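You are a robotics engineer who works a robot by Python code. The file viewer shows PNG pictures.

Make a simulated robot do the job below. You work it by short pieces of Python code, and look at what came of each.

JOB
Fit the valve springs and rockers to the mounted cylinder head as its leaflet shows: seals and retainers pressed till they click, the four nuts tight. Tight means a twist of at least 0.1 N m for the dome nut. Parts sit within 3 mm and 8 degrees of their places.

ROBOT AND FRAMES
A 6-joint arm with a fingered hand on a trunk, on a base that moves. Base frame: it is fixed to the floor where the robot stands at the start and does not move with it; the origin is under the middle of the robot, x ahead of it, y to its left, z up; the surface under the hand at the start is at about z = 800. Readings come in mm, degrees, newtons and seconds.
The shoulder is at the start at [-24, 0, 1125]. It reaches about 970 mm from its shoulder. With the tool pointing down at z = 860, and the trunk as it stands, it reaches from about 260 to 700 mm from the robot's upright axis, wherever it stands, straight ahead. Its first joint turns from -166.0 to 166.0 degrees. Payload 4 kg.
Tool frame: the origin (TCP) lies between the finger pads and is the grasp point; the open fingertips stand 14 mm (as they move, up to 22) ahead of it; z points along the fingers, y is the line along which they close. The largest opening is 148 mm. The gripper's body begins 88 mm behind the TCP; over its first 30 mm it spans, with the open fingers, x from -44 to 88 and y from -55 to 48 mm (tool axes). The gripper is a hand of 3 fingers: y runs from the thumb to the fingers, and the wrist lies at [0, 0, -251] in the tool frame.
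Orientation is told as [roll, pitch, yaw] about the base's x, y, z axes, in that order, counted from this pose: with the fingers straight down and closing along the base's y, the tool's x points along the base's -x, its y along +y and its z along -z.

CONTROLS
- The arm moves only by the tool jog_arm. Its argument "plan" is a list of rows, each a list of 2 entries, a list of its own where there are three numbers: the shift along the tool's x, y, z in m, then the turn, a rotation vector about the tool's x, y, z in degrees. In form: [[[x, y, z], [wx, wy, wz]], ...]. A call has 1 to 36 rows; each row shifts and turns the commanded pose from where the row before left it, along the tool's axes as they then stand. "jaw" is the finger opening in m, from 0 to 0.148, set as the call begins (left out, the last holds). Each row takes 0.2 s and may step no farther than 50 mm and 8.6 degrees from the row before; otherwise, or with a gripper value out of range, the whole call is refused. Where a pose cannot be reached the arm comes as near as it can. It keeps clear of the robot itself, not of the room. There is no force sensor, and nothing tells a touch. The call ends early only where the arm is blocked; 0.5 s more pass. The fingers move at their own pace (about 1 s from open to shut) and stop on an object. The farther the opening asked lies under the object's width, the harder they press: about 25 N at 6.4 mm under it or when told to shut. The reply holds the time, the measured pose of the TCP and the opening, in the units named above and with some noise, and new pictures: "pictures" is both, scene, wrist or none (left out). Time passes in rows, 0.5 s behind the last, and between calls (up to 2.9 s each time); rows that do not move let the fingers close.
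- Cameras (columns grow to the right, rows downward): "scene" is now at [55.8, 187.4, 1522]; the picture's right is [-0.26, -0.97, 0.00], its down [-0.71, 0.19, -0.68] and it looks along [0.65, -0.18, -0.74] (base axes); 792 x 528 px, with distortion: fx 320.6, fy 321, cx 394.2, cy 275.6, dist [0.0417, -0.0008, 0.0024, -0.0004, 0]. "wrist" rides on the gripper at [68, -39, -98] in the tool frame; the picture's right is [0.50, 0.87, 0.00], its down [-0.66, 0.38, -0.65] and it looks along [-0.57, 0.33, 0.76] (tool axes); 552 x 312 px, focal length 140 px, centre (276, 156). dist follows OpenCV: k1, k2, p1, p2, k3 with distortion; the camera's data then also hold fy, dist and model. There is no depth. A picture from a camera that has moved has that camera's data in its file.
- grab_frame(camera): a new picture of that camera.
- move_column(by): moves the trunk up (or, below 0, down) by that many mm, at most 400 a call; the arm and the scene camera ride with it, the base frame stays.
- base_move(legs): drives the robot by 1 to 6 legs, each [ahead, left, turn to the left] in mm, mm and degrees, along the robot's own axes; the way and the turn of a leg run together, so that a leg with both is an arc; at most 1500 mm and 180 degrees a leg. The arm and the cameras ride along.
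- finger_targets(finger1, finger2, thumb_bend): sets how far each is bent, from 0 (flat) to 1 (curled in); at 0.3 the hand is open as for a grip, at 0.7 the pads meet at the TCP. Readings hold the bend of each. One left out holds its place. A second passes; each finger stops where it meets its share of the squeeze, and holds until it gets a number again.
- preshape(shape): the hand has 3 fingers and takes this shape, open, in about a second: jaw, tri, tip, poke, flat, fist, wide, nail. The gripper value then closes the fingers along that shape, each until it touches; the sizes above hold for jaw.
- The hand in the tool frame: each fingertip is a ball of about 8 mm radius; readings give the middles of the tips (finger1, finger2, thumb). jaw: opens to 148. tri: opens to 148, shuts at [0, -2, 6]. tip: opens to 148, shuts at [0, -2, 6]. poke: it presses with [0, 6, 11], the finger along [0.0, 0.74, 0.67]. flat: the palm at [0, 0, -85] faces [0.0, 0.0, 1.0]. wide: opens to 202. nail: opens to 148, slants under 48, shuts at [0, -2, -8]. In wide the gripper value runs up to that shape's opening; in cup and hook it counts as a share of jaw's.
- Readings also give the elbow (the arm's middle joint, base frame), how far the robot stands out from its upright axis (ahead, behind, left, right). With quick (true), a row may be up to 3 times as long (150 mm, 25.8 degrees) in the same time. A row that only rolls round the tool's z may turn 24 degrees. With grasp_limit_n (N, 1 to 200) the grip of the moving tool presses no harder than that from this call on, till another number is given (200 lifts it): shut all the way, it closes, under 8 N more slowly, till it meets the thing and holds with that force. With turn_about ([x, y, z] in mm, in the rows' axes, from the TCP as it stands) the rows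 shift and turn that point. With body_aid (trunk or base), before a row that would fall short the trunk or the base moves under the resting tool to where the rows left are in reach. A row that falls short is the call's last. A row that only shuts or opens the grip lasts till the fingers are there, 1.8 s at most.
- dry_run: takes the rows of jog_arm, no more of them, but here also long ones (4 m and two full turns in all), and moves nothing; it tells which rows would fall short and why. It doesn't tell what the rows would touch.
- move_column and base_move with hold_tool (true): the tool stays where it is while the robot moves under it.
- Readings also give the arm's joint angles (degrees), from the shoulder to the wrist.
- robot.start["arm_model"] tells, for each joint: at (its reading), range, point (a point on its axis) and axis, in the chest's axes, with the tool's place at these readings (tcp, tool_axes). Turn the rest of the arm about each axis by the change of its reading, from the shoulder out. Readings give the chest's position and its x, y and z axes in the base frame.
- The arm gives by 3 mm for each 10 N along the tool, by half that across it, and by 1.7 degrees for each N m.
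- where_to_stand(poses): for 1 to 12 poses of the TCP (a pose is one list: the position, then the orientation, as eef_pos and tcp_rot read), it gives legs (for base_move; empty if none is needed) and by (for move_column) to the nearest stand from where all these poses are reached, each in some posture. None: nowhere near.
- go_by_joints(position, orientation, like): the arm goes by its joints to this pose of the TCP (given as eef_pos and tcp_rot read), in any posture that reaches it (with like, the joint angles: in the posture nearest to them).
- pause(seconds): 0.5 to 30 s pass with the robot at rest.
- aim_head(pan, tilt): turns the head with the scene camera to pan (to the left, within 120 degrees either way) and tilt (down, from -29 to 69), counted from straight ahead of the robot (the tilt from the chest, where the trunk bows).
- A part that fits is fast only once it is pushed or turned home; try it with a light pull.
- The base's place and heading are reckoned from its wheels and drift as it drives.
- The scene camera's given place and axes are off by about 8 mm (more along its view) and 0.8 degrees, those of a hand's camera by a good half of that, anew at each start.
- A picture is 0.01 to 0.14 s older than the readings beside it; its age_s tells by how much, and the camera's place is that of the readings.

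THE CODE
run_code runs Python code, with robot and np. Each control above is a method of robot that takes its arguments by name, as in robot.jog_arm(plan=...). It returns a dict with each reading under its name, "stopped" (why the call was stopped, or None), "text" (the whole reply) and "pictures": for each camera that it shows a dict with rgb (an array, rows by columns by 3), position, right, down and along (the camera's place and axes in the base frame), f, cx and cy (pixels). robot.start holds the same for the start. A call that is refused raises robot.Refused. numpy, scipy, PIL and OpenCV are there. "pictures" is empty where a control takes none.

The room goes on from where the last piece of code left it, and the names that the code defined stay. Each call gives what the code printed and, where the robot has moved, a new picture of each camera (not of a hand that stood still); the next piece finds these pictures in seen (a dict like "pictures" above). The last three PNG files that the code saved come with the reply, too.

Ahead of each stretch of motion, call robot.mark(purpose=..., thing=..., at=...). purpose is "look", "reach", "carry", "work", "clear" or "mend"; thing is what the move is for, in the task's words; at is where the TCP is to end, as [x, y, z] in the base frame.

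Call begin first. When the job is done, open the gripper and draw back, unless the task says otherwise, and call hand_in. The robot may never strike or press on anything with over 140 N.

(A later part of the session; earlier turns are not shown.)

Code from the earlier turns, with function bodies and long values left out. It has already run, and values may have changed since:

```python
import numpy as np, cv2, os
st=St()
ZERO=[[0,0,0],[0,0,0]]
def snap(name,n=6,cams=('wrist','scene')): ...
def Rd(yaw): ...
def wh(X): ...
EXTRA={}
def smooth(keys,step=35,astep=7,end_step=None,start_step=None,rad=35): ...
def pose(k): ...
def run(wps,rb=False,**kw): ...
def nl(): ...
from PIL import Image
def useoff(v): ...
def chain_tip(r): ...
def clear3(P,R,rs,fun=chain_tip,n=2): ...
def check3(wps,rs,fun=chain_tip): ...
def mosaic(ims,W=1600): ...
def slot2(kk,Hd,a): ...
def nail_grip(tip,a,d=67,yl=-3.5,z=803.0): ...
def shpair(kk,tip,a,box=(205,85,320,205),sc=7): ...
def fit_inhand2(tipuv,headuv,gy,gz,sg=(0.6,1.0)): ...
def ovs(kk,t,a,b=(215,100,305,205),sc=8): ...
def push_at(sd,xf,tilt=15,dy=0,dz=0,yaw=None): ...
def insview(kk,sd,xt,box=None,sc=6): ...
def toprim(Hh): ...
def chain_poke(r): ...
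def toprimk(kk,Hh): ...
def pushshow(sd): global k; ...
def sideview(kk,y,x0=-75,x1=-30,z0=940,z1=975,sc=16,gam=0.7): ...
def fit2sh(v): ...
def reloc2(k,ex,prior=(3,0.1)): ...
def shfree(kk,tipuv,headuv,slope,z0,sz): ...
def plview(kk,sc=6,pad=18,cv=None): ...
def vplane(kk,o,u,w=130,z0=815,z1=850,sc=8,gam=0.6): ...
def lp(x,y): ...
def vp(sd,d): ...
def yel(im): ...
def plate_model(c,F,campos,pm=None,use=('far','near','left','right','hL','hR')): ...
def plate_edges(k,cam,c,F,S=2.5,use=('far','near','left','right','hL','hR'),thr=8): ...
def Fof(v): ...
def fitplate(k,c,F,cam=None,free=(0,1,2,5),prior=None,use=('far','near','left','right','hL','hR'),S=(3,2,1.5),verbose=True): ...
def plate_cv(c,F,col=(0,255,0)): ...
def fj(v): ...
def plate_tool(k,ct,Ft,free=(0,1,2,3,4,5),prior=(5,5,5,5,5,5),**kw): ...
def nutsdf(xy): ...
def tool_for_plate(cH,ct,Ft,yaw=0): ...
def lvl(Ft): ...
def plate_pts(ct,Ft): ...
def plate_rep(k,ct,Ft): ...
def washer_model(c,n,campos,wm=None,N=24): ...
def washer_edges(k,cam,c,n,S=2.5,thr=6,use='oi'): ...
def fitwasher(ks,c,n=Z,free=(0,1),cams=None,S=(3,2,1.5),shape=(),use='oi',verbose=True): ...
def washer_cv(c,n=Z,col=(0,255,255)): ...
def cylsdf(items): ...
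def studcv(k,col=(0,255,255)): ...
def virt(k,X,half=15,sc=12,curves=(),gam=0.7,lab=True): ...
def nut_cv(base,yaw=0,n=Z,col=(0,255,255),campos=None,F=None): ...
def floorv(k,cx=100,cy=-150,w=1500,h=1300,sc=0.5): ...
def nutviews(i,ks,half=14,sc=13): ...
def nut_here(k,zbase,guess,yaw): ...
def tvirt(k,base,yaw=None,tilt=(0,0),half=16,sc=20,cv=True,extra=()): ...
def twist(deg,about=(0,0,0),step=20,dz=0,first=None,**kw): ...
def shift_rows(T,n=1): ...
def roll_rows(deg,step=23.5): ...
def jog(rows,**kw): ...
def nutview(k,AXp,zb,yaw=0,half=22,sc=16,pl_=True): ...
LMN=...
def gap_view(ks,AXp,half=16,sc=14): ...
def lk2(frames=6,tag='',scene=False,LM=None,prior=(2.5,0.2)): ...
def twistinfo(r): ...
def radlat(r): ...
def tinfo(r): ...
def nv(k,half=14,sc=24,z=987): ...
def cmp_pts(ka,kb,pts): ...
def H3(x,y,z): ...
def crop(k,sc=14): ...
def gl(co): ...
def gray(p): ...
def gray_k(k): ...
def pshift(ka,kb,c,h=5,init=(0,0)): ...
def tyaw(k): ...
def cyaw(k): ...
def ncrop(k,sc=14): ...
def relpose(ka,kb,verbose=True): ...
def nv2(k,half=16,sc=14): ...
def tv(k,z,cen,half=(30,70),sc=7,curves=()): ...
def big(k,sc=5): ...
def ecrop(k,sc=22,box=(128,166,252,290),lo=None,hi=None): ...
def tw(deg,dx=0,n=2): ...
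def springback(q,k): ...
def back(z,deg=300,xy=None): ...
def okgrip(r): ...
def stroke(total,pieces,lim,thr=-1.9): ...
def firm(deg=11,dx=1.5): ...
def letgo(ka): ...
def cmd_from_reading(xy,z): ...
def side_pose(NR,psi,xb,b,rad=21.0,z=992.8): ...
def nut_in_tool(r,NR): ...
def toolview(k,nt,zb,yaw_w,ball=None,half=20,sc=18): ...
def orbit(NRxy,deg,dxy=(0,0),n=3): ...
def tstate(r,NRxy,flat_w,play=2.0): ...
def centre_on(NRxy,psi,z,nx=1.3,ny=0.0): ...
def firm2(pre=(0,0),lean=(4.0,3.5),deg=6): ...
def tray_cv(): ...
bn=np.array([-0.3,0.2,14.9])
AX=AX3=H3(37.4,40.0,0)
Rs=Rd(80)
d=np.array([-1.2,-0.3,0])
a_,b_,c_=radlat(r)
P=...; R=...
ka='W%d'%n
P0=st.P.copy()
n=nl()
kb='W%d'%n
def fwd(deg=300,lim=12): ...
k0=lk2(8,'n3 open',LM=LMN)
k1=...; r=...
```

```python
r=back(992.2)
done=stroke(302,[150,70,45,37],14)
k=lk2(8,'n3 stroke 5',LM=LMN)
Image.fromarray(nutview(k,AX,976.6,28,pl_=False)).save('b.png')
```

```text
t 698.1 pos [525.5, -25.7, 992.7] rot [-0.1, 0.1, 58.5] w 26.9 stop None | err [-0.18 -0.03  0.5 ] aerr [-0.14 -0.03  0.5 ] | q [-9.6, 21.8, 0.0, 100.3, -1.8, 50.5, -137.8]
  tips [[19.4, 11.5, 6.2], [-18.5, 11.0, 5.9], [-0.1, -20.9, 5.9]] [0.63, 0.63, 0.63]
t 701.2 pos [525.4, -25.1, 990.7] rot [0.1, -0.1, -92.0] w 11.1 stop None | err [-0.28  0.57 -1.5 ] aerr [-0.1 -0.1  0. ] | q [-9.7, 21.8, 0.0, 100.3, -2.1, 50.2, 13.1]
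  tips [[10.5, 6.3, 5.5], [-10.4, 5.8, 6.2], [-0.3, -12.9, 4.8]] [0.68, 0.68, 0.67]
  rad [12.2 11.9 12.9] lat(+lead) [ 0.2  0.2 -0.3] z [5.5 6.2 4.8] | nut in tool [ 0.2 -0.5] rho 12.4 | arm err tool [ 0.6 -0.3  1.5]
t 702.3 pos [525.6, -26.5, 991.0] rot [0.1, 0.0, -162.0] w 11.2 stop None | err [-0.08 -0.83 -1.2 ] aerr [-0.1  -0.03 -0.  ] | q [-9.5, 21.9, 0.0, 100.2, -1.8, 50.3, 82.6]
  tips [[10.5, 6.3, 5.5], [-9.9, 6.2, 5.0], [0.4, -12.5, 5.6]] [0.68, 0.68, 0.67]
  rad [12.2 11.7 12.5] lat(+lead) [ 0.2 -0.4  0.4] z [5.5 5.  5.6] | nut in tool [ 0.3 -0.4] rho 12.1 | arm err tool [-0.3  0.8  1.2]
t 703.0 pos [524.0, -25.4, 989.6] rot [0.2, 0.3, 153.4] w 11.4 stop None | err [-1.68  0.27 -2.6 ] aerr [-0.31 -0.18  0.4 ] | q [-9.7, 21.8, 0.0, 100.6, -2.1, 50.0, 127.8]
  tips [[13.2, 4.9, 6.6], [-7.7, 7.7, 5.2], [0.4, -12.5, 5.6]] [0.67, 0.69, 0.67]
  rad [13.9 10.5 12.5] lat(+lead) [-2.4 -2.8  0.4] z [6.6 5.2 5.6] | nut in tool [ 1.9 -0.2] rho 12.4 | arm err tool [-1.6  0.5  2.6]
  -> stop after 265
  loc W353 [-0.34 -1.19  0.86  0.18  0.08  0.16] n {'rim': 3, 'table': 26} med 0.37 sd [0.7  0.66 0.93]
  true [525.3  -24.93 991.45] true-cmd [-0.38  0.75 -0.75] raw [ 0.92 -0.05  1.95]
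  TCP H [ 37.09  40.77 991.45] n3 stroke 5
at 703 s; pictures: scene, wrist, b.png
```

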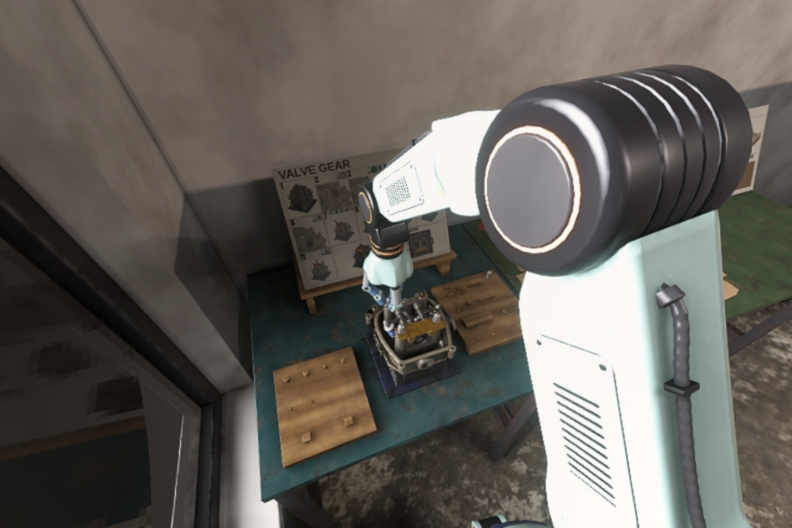

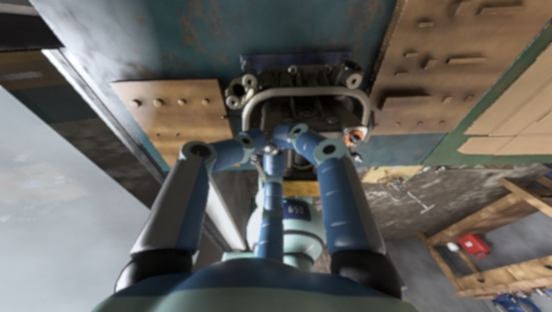

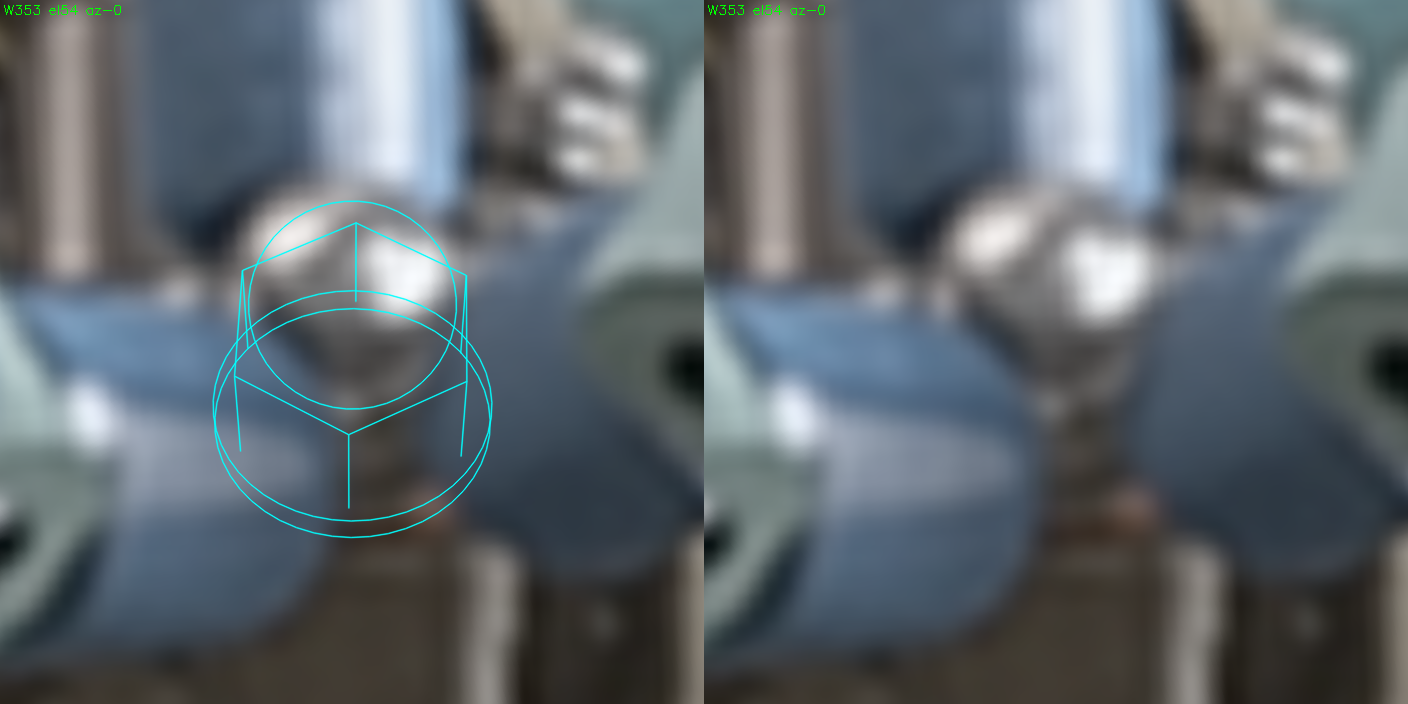

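```python
st.lead=0.0
r=jog([ZERO,ZERO]+tw(0.01,4.5,4)+[ZERO],grasp_limit_n=25); tinfo(r)
n=nl(); snap(n,12,cams=('wrist',)); ka='W%d'%n
Image.fromarray(np.hstack([ncrop(k),ncrop(ka)])).save('b.png')
```

```text
t 704.5 pos [526.1, -26.8, 990.2] rot [0.2, 0.2, 153.6] w 11.5 stop None | err [-3.59  0.92 -2.  ] aerr [-0.27 -0.09  0.61] | q [-9.5, 22.1, 0.0, 100.0, -2.0, 50.4, 127.2]
  tips [[9.2, 5.7, 5.1], [-10.9, 6.5, 5.0], [0.4, -12.5, 5.6]] [0.69, 0.68, 0.67]
  rad [10.8 12.7 12.5] lat(+lead) [ 0.3 -0.2  0.4] z [5.1 5.  5.6] | nut in tool [-1.1 -0.5] rho 12.1 | arm err tool [-3.6  0.8  2. ]
at 705 s; pictures: scene, wrist, b.png
```

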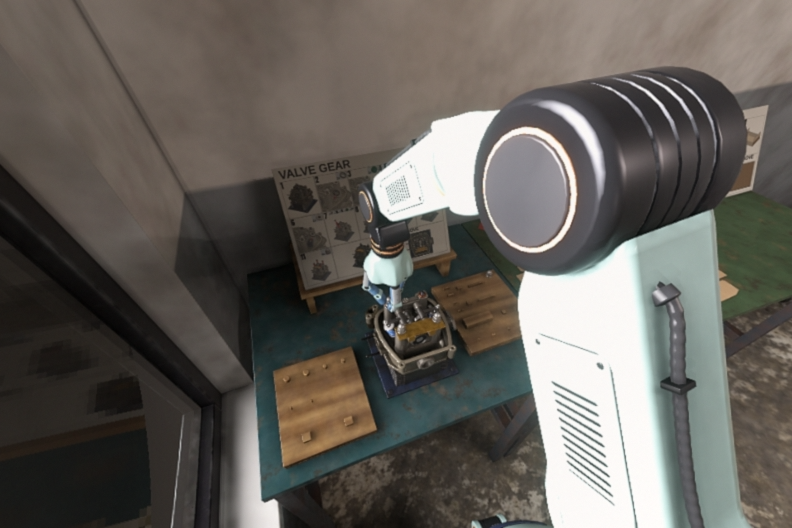

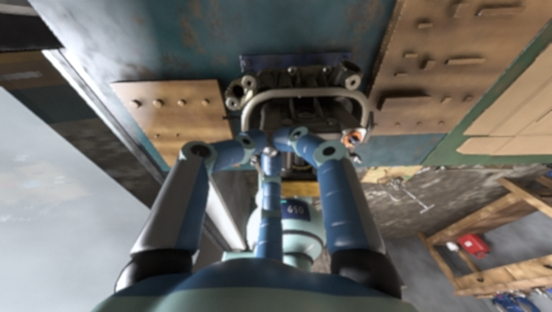

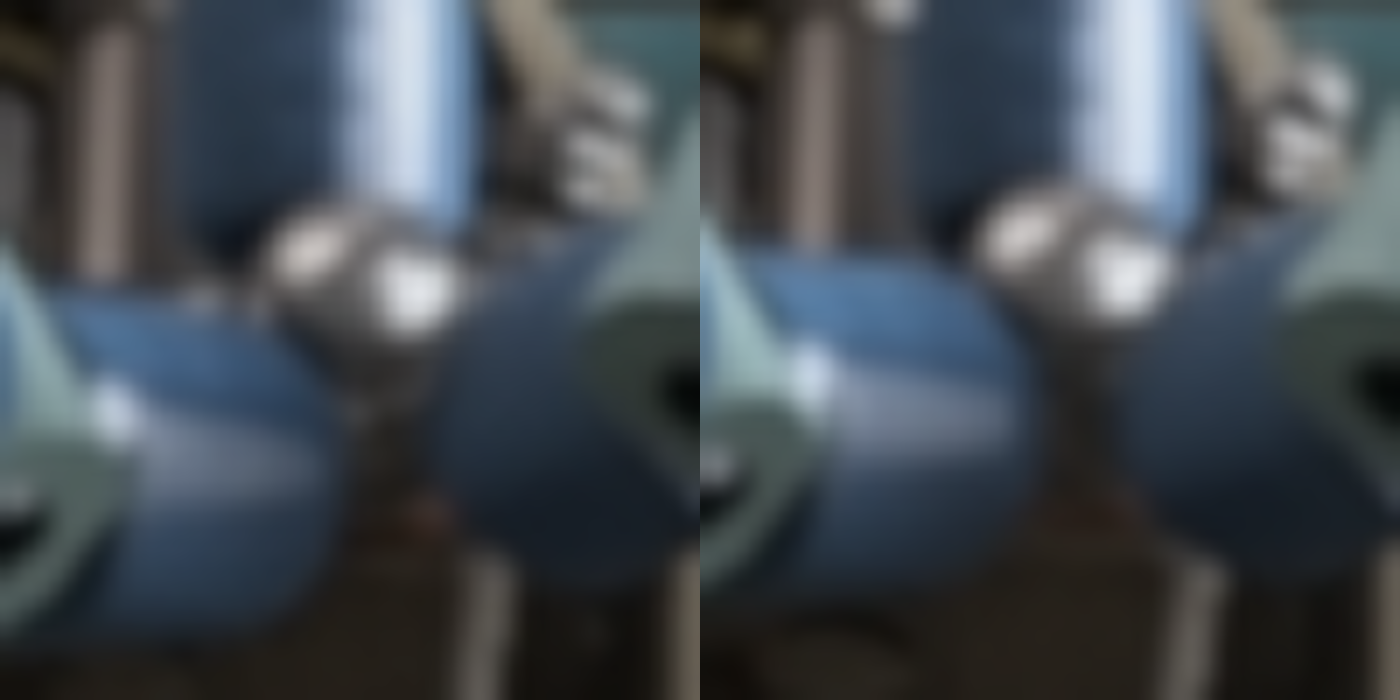

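```python
def errx(r): return (st.R.T@(np.array(r['eef_pos'])-st.P))[0]
for i in range(3):
    r=jog(tw(11,0,2)+[ZERO]); tinfo(r); a_,b_,c_=radlat(r)
    if errx(r)<-5.3 or b_[:2].mean()<-2.5 or b_[:2].mean()>3: break
n=nl(); snap(n,12,cams=('wrist',)); kb='W%d'%n
Image.fromarray(np.hstack([ncrop(ka),ncrop(kb)])).save('b.png')
```

```text
t 705.6 pos [525.9, -27.2, 990.3] rot [-0.1, -0.1, 142.6] w 11.4 stop None | err [-3.32  1.25 -1.9 ] aerr [0.14 0.02 0.61] | q [-9.3, 21.9, 0.0, 100.3, -1.5, 50.2, 137.7]
  tips [[9.9, 5.0, 5.4], [-10.0, 5.9, 4.8], [0.4, -12.5, 5.6]] [0.69, 0.68, 0.67]
  rad [11.1 11.6 12.5] lat(+lead) [-0.6 -0.1  0.4] z [5.4 4.8 5.6] | nut in tool [-0.3 -0.8] rho 11.7 | arm err tool [-3.4  1.1  1.9]
t 706.5 pos [525.9, -26.8, 990.1] rot [-0.3, -0.1, 131.6] w 11.4 stop None | err [-2.73  2.27 -2.1 ] aerr [ 0.27 -0.16  0.61] | q [-9.3, 22.0, 0.0, 100.3, -1.4, 50.2, 148.6]
  tips [[10.6, 4.7, 5.0], [-9.2, 8.0, 4.7], [0.4, -12.5, 5.6]] [0.69, 0.69, 0.67]
  rad [11.5 12.  12.5] lat(+lead) [-1.2 -2.3  0.4] z [5.  4.7 5.6] | nut in tool [-0.4 -0.4] rho 12.1 | arm err tool [-3.5  0.6  2.1]
t 707.4 pos [527.4, -32.2, 991.7] rot [-0.2, -0.3, 120.5] w 11.1 stop None | err [-0.53 -2.63 -0.5 ] aerr [ 0.36 -0.02  0.51] | q [-8.8, 22.0, 0.0, 100.0, -1.2, 50.4, 159.1]
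  tips [[6.1, 2.0, 3.6], [-13.0, 8.3, 6.5], [-0.6, -11.1, 4.6]] [0.71, 0.66, 0.67]
  rad [ 6.3 15.4 11.1] lat(+lead) [-1.3 -0.7 -0.6] z [3.6 6.5 4.6] | nut in tool [-5.3 -0.4] rho 11.7 | arm err tool [2.  1.8 0.5]
at 707 s; pictures: scene, wrist, b.png
```

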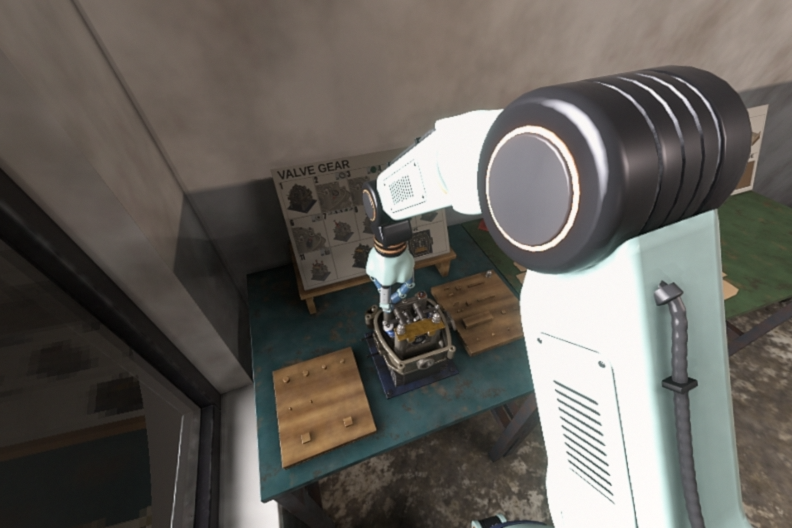

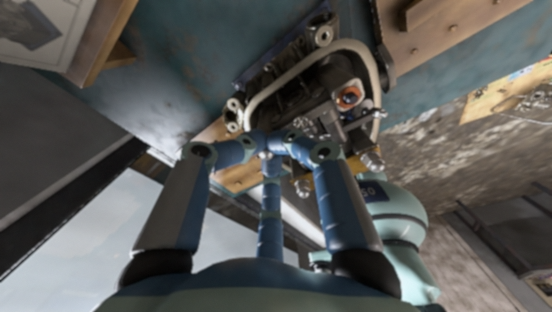

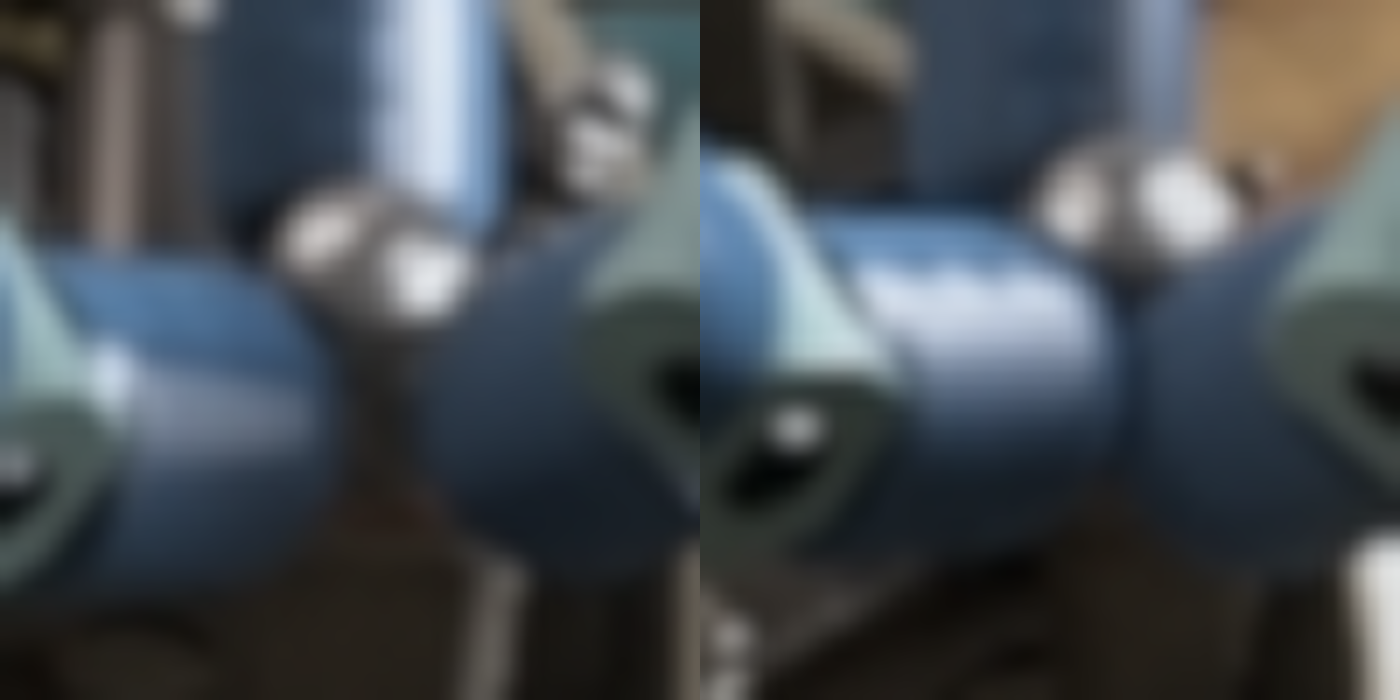

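```python
st.lead=0.0
NR=np.array([525.8,-25.9])
Pc,Rc=centre_on(NR,-152,992.0)
r=jog([ZERO]+shift_rows(Pc)+roll_rows(-88)+[ZERO],jaw=0.026); tinfo(r)
k=lk2(20,LM=LMN)
Image.fromarray(np.hstack([ecrop(k,19),toolview(k,nut_in_tool(r,NR),r['eef_pos'][2]-976.2,0,None,19,19)[:,:722]])).save('b.png')
```

```text
t 709.7 pos [524.8, -25.7, 992.7] rot [0.1, 0.3, -151.7] w 26.4 stop None | err [0.15 0.81 0.7 ] aerr [ 0.05 -0.31  0.31] | q [-9.6, 21.4, 0.0, 100.9, -1.7, 49.9, 72.4]
  tips [[18.3, 10.4, 6.1], [-18.1, 10.7, 6.1], [0.2, -21.3, 6.1]] [0.63, 0.63, 0.63]
  rad [21.  21.  21.3] lat(+lead) [-0.1 -0.2  0.2] z [6.1 6.1 6.1] | nut in tool [ 0.  -0.2] rho 21.1 | arm err tool [ 0.5 -0.6 -0.7]
  loc W356 [ 0.97 -1.4  -0.08  0.13 -0.14 -0.46] n {'rim': 2, 'table': 6, 'leaf': 13} med 0.17 sd [0.56 0.41 0.52]
  true [523.83 -24.98 992.47] true-cmd [-0.82  1.53  0.47] raw [0.48 0.73 3.17]
  TCP H [ 35.61  40.85 992.47]
at 710 s; pictures: scene, wrist, b.png
```

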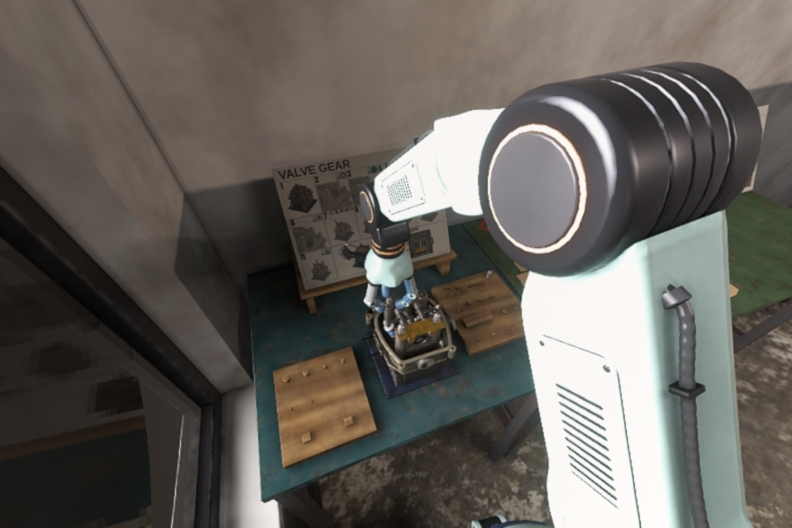

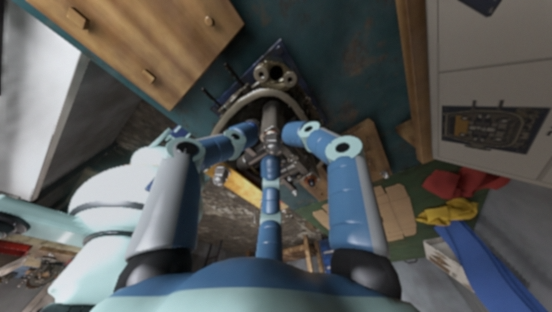

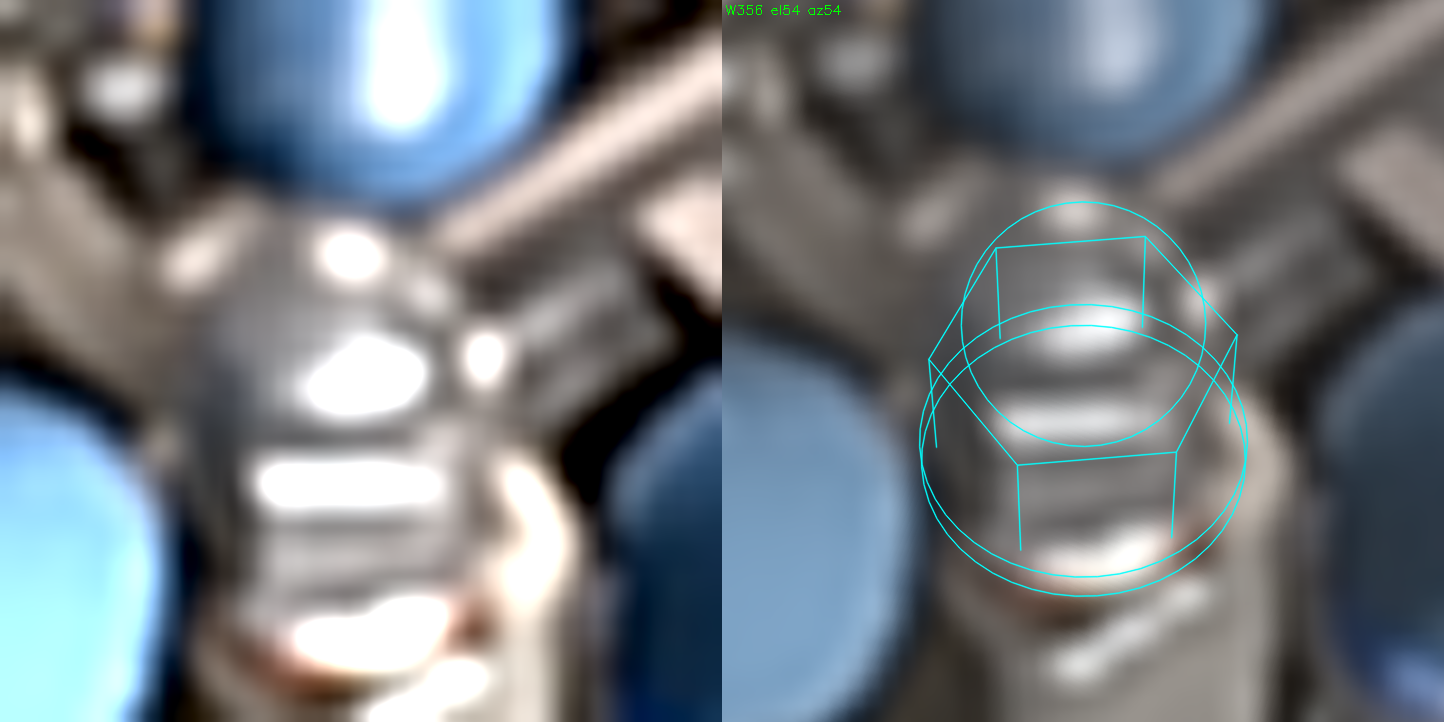

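```python
st.lead=0.0
r=jog(tw(12,-0.5,1))
r,ka=firm2((0,0),(3.5,2.8))
Image.fromarray(np.hstack([ncrop(k),ncrop(ka)])).save('b.png')
```

```text
t 710.2 pos [524.8, -25.6, 992.6] rot [0.0, 0.4, -164.0] w 26.4 stop None | err [0.63 1.05 0.6 ] aerr [ 0.11 -0.38  0.01] | q [-9.6, 21.4, 0.0, 100.8, -1.8, 49.9, 84.6]
  tips [[18.3, 10.4, 6.1], [-18.1, 10.7, 6.1], [0.2, -21.3, 6.1]] [0.63, 0.63, 0.63]
t 713.0 pos [525.4, -25.7, 991.6] rot [0.1, -0.5, -169.5] w 11.1 stop None | err [-4.98 -0.14 -0.4 ] aerr [-0.19  0.47  0.52] | q [-9.6, 22.3, 0.0, 99.6, -1.8, 51.1, 90.3]
  tips [[12.0, 4.8, 4.4], [-9.4, 7.6, 5.2], [0.1, -11.3, 5.2]] [0.68, 0.68, 0.67]
  rad [12.8 11.9 11.3] lat(+lead) [-1.8 -1.9  0.1] z [4.4 5.2 5.2] | nut in tool [0.6 0.8] rho 12.1 | arm err tool [-4.9 -0.7  0.4]
at 713 s; pictures: scene, wrist, b.png
```

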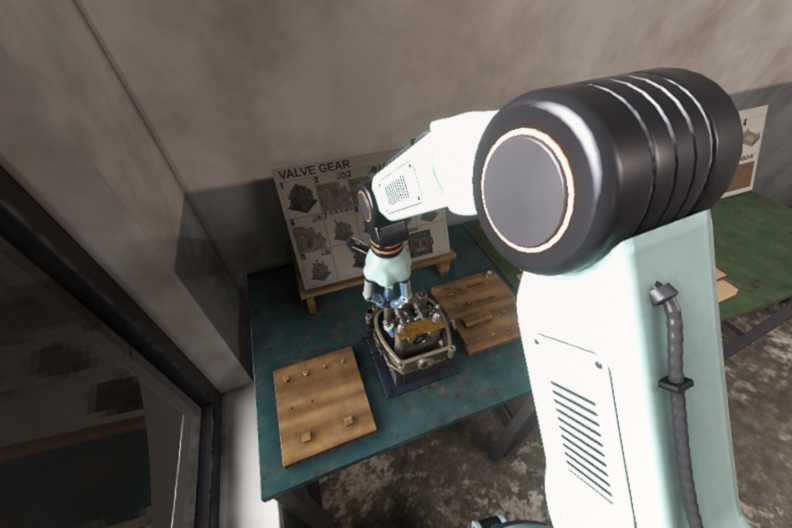

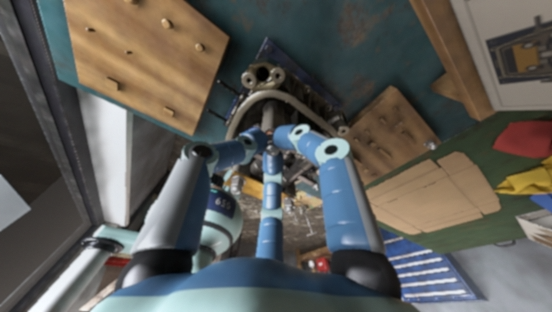

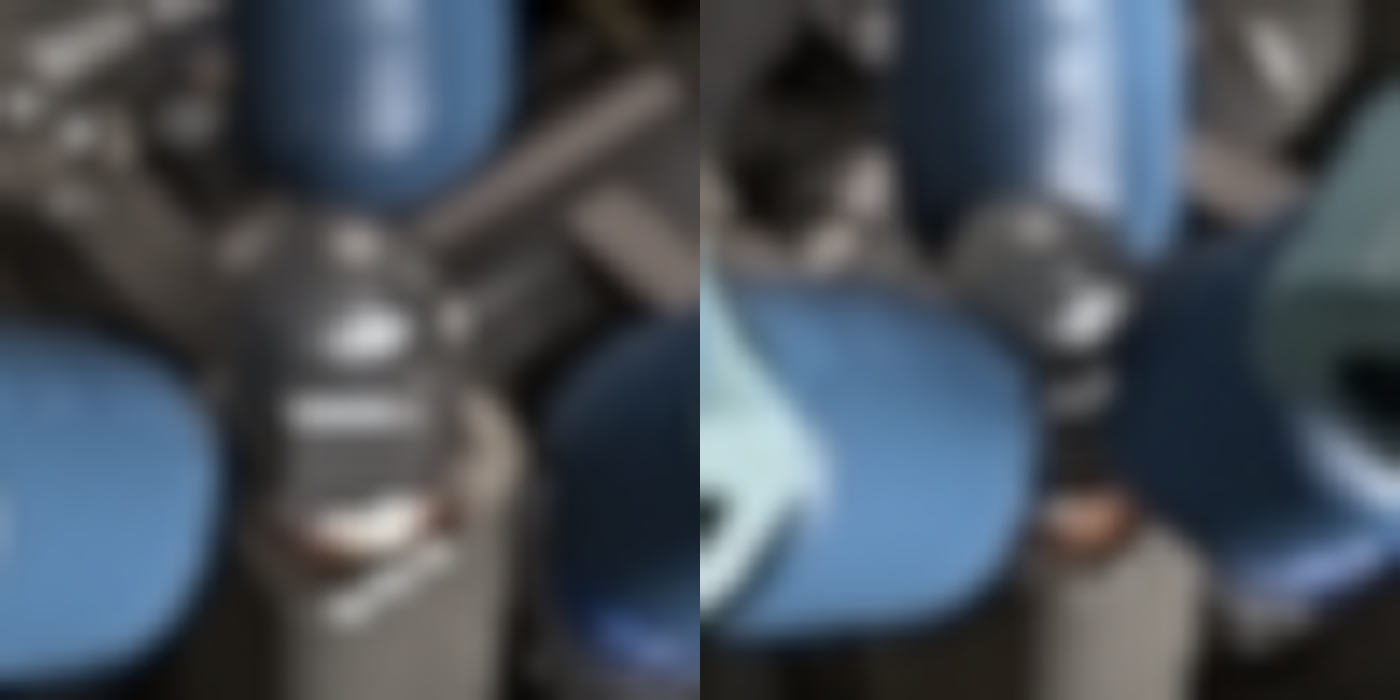

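```python
r=jog(tw(0.01,1.6,2)+[ZERO]); tinfo(r)
n=nl(); snap(n,12,cams=('wrist',)); kb='W%d'%n
Image.fromarray(np.hstack([ncrop(ka),ncrop(kb)])).save('b.png')
ims=[]
for kk in ['W257','W259','W341','W344']:
    ims.append(nut_here(kk,821.2,np.array([666.,-374.5]),30)[:,:648])
Image.fromarray(mosaic(ims,1300)).save('a.png')
```

```text
t 713.7 pos [525.7, -25.6, 991.5] rot [0.1, -0.5, -169.4] w 11.1 stop None | err [-6.25 -0.32 -0.5 ] aerr [-0.19  0.47  0.63] | q [-9.7, 22.4, 0.0, 99.5, -1.8, 51.2, 90.3]
  tips [[12.3, 6.3, 4.8], [-9.5, 8.1, 4.9], [0.1, -11.3, 5.2]] [0.68, 0.68, 0.67]
  rad [13.8 12.3 11.3] lat(+lead) [-0.7 -2.3  0.1] z [4.8 4.9 5.2] | nut in tool [0.9 1.2] rho 12.5 | arm err tool [-6.2 -0.8  0.5]
at 714 s; pictures: scene, wrist, b.png, a.png
```

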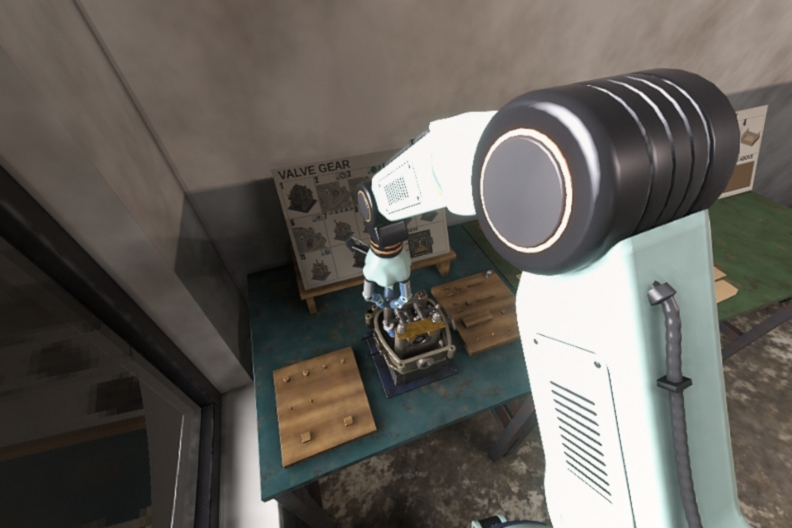

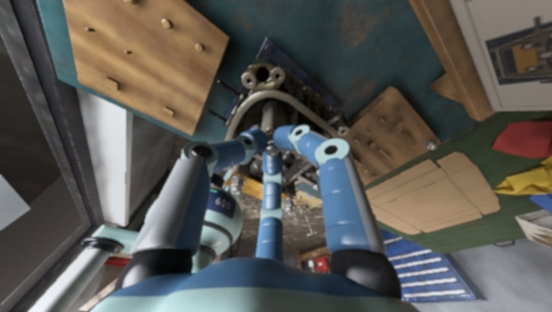

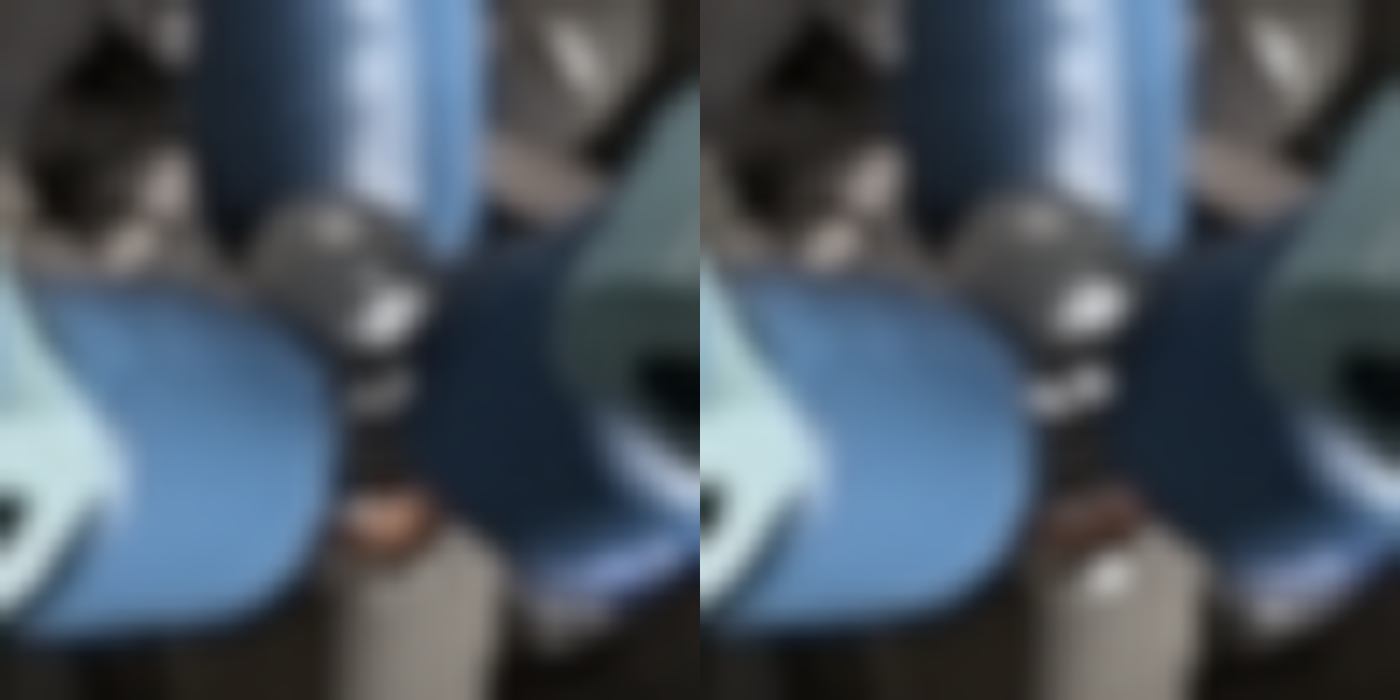

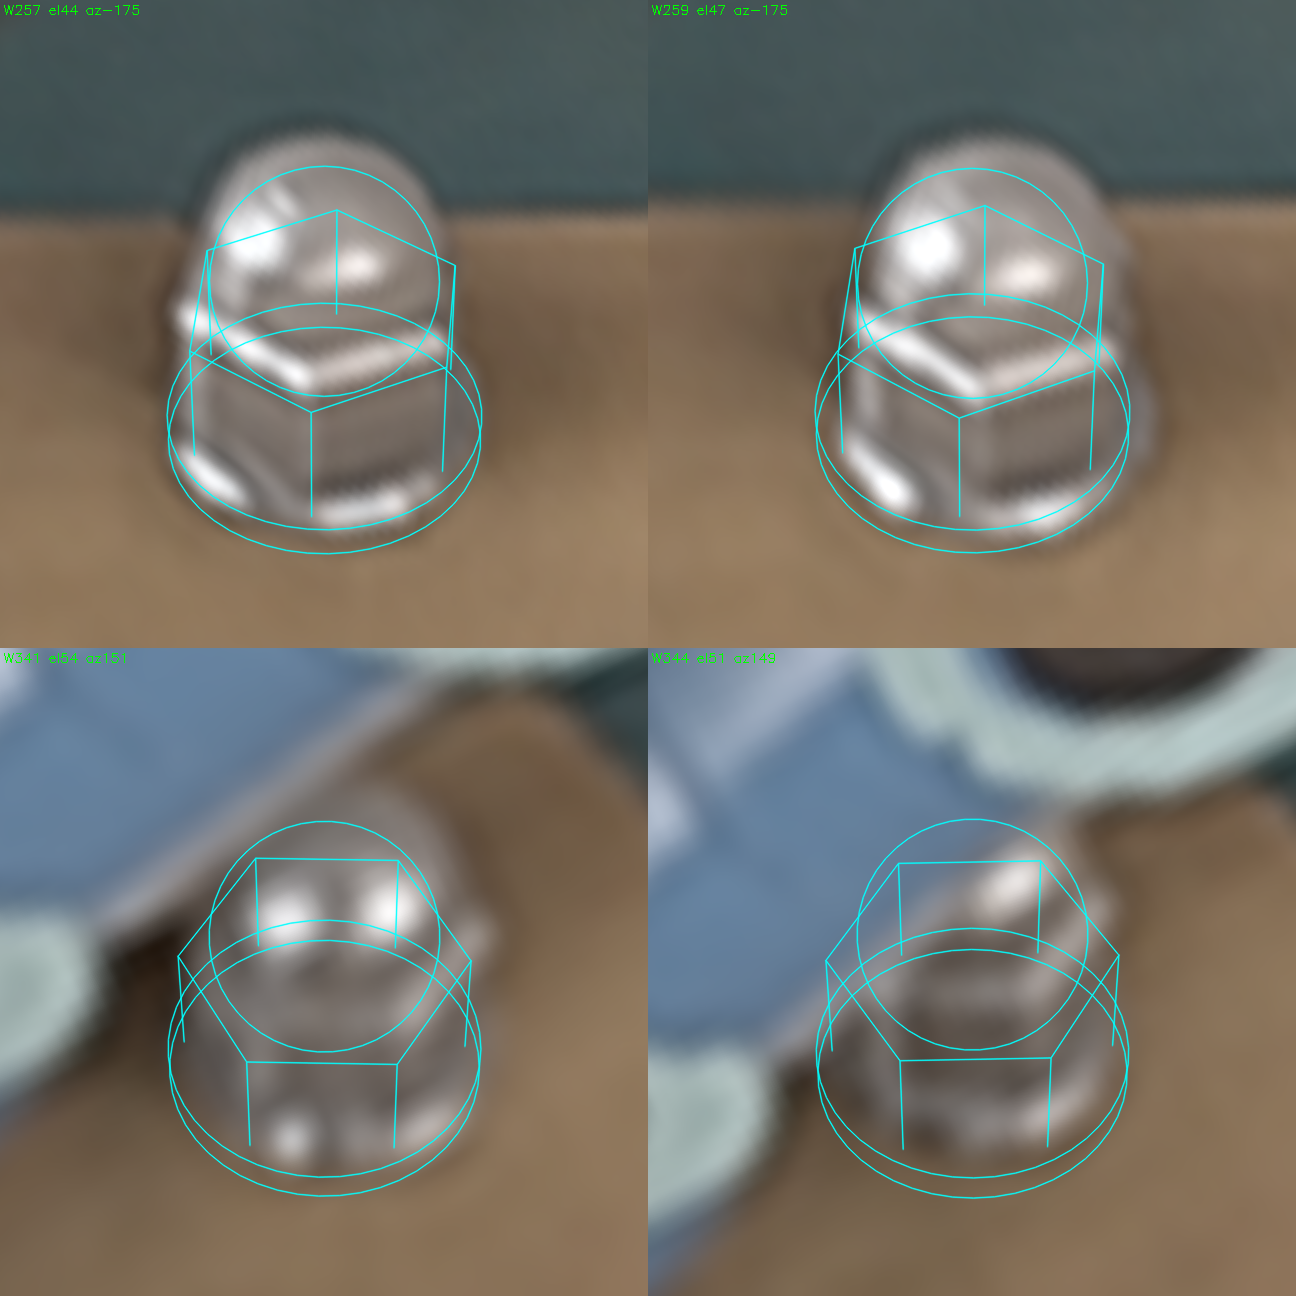

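```python
robot.mark(purpose='clear',thing='dome nut 3',at=[526,-26,1022])
r=jog(tw(0.01,-6.5,2)); st.lead=0.0
useoff([1.2,0.0,2.6])
R4=Rd(-60); T=np.array([666.8,-375.3,857.])
P0=st.P.copy()
keys=[(P0+[0,0,30],st.R),(P0+[35,-110,40],None),(np.array([640,-320,960.]),None),(T+[0,0,18],R4),(T,R4)]
wps=smooth(keys,38,8.0,end_step=7,start_step=9,rad=60); print([(w[0]-P0).round(1).tolist() for w in wps[:5]])
check3(wps[2:],(20,)*3); print(clear3(np.r_[T[:2],836.6],R4,(19,)*3,chain_tip,5))
robot.mark(purpose='reach',thing='dome nut 4',at=[666.8,-375.3,836.6])
r=run(wps,jaw=0.022,pre=2,hold=1)
k=lk2(14,'above n4'); P,R=pose(k)
Image.fromarray(nut_here(k,821.2,P[:2],30)).save('a.png')
```

```text
t 714.6 pos [530.3, -20.9, 991.8] rot [0.0, 0.5, -169.6] w 10.4 stop None | err [ 4.75  5.51 -0.2 ] aerr [ 0.09 -0.49  0.44] | q [-9.8, 22.0, 0.0, 99.8, -1.7, 50.2, 90.4]
  tips [[6.3, 7.6, 3.6], [-7.2, -7.9, -0.2], [-0.2, -7.5, 2.5]] [0.71, 0.74, 0.68]
[[0.0, 0.0, 11.6], [1.8, -5.7, 28.5], [10.4, -32.7, 33.0], [19.8, -62.1, 35.4], [29.6, -90.9, 35.5]]
rows 16 min clear (7.9, 'n4', 'f0l2') at row 15
[(1.6, 'traybox', 'f0l2'), (2.2, 'n4', 'f0l2'), (11.5, 's2', 'f0l2'), (51.7, 'stand', 'f0l0'), (56.0, 's1', 'f2l2')]
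t 719.7 pos [666.6, -372.4, 857.4] rot [0.3, -0.3, -59.6] w 22.1 stop None | err [-0.2  2.9  0.4] aerr [-0.11 -0.41  0.4 ] | q [22.7, 62.7, 0.0, 45.3, 3.4, 64.7, -54.3]
  tips [[15.7, 9.4, 6.0], [-16.3, 9.0, 5.6], [0.1, -19.5, 5.9]] [0.64, 0.64, 0.64]
no matches
no matches
  true [ 665.61 -372.38  857.56] raw [0.01 2.92 3.16]
  TCP H [ 147.68 -317.24  857.56] above n4
at 720 s; pictures: scene, wrist, a.png
```

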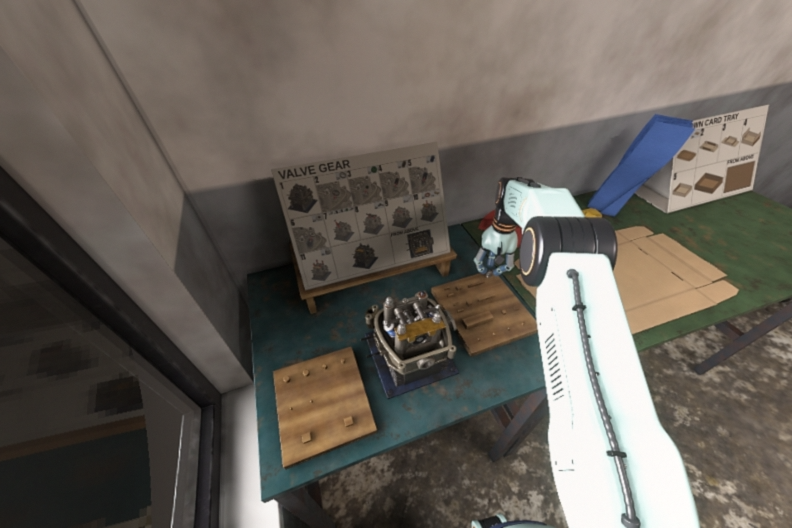

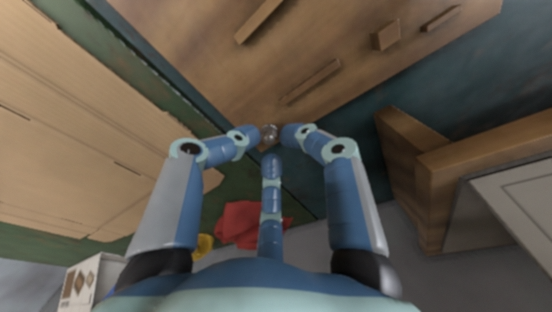

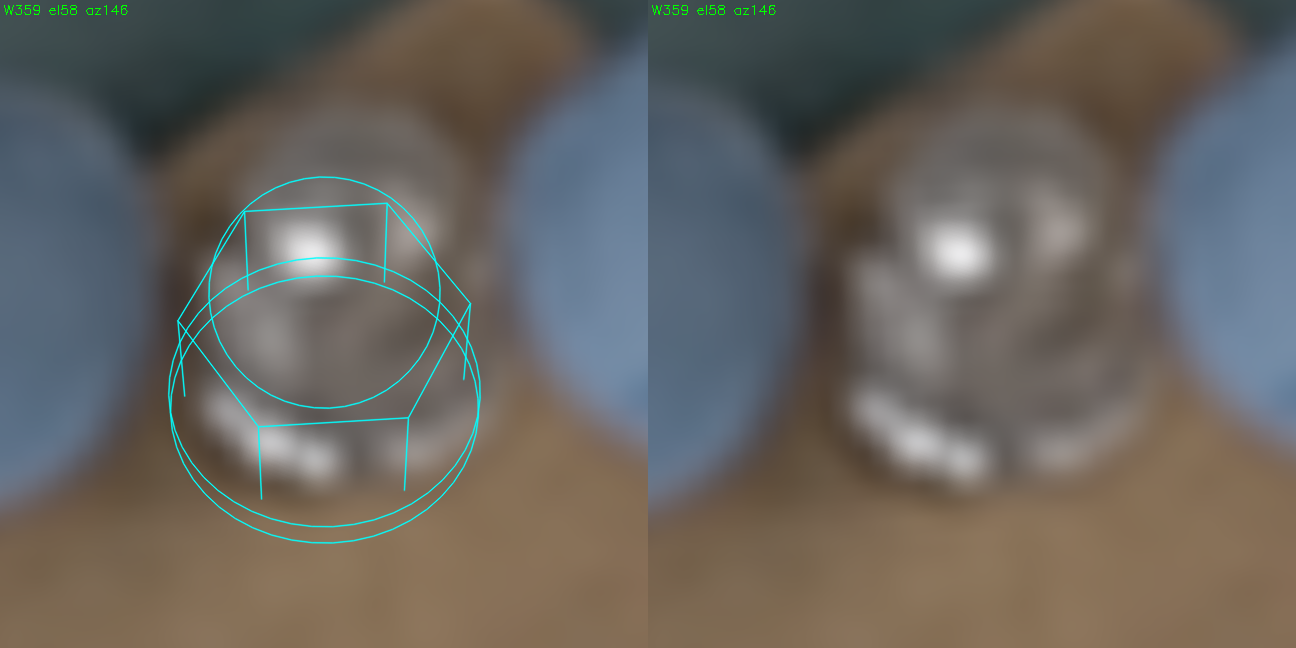

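```python
P0=st.P.copy(); T=np.r_[P0[:2]+[2.0,-2.8],836.4]
r=run([(np.r_[T[:2],851.],R4,50),(np.r_[T[:2],842.],R4,50),(T,R4,50)],hold=1); tinfo(r)
n=nl(); snap(n,10,cams=('wrist',)); k0='W%d'%n
bn=np.array([-0.3,0,15.8])
Image.fromarray(mosaic([tvirt(k0,bn,30),tvirt('W342',bn,25)],1300)).save('a.png')
```

```text
t 720.7 pos [669.6, -378.2, 838.0] rot [0.3, -0.1, -59.7] w 22.1 stop None | err [ 0.8 -0.1  1.6] aerr [ 0.06 -0.31  0.3 ] | q [22.9, 66.0, 0.0, 41.7, 3.4, 65.0, -54.4]
  tips [[15.7, 9.4, 6.0], [-16.3, 9.0, 5.6], [0.1, -19.5, 5.9]] [0.64, 0.64, 0.64]
  rad [18.3 18.6 19.5] lat(+lead) [0.3 0.4 0.1] z [6.  5.6 5.9] | nut in tool [-0.2 -0.7] rho 18.8 | arm err tool [-0.5  0.6 -1.6]
at 721 s; pictures: scene, wrist, a.png
```

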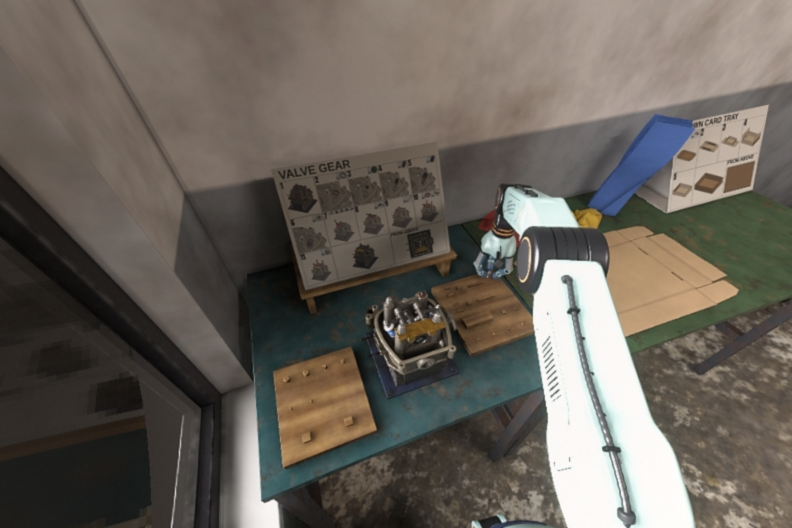

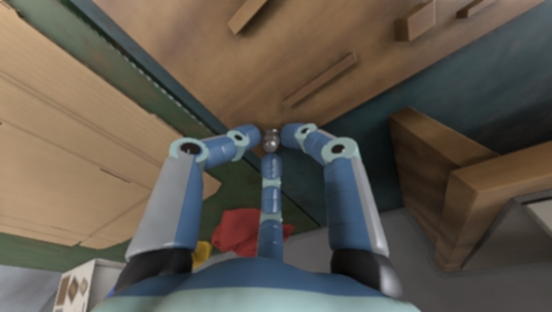

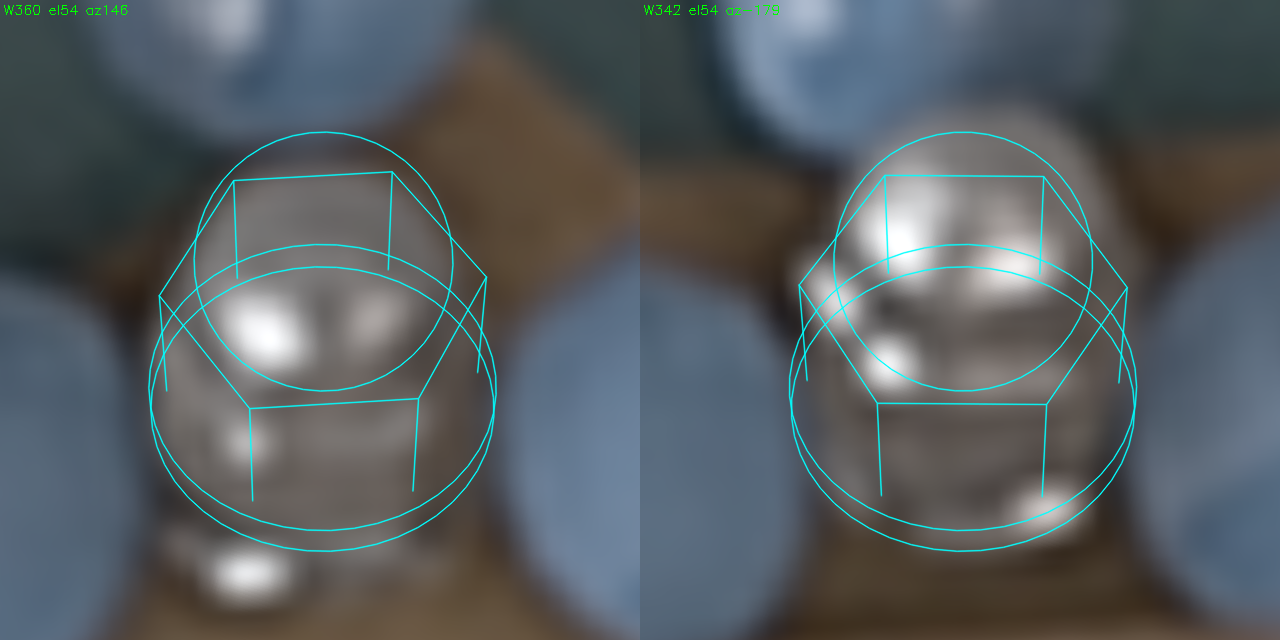

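```python
r=jog(shift_rows(st.P+[-1.0,1.4,-1.4]))
r=jog([ZERO]*5,jaw=0.0,grasp_limit_n=10); tinfo(r)
n=nl(); snap(n,10,cams=('wrist',)); kp='W%d'%n
EXTRA.pop('n4',None)
Image.fromarray(mosaic([tvirt(kp,bn,30),tvirt('W311',bn,25)],1300)).save('a.png')
```

```text
t 721.1 pos [669.0, -374.8, 836.6] rot [0.3, -0.2, -59.7] w 22.1 stop None | err [1.2 1.9 1.6] aerr [-0.02 -0.36  0.3 ] | q [22.8, 65.4, 0.0, 43.2, 3.4, 64.1, -54.3]
  tips [[15.7, 9.4, 6.0], [-16.3, 9.0, 5.6], [0.1, -19.5, 5.9]] [0.64, 0.64, 0.64]
t 723.1 pos [668.9, -374.9, 836.5] rot [0.3, -0.2, -59.7] w 11.3 stop None | err [1.1 1.8 1.5] aerr [-0.02 -0.36  0.3 ] | q [22.8, 65.4, 0.0, 43.1, 3.4, 64.2, -54.3]
  tips [[11.7, 5.8, 4.8], [-10.6, 7.5, 5.2], [-0.1, -11.3, 5.5]] [0.68, 0.68, 0.67]
  rad [13.  12.9 11.3] lat(+lead) [-0.8 -1.2 -0.1] z [4.8 5.2 5.5] | nut in tool [0.1 1.2] rho 12.5 | arm err tool [ 1.   1.9 -1.5]
at 723 s; pictures: scene, wrist, a.png
```

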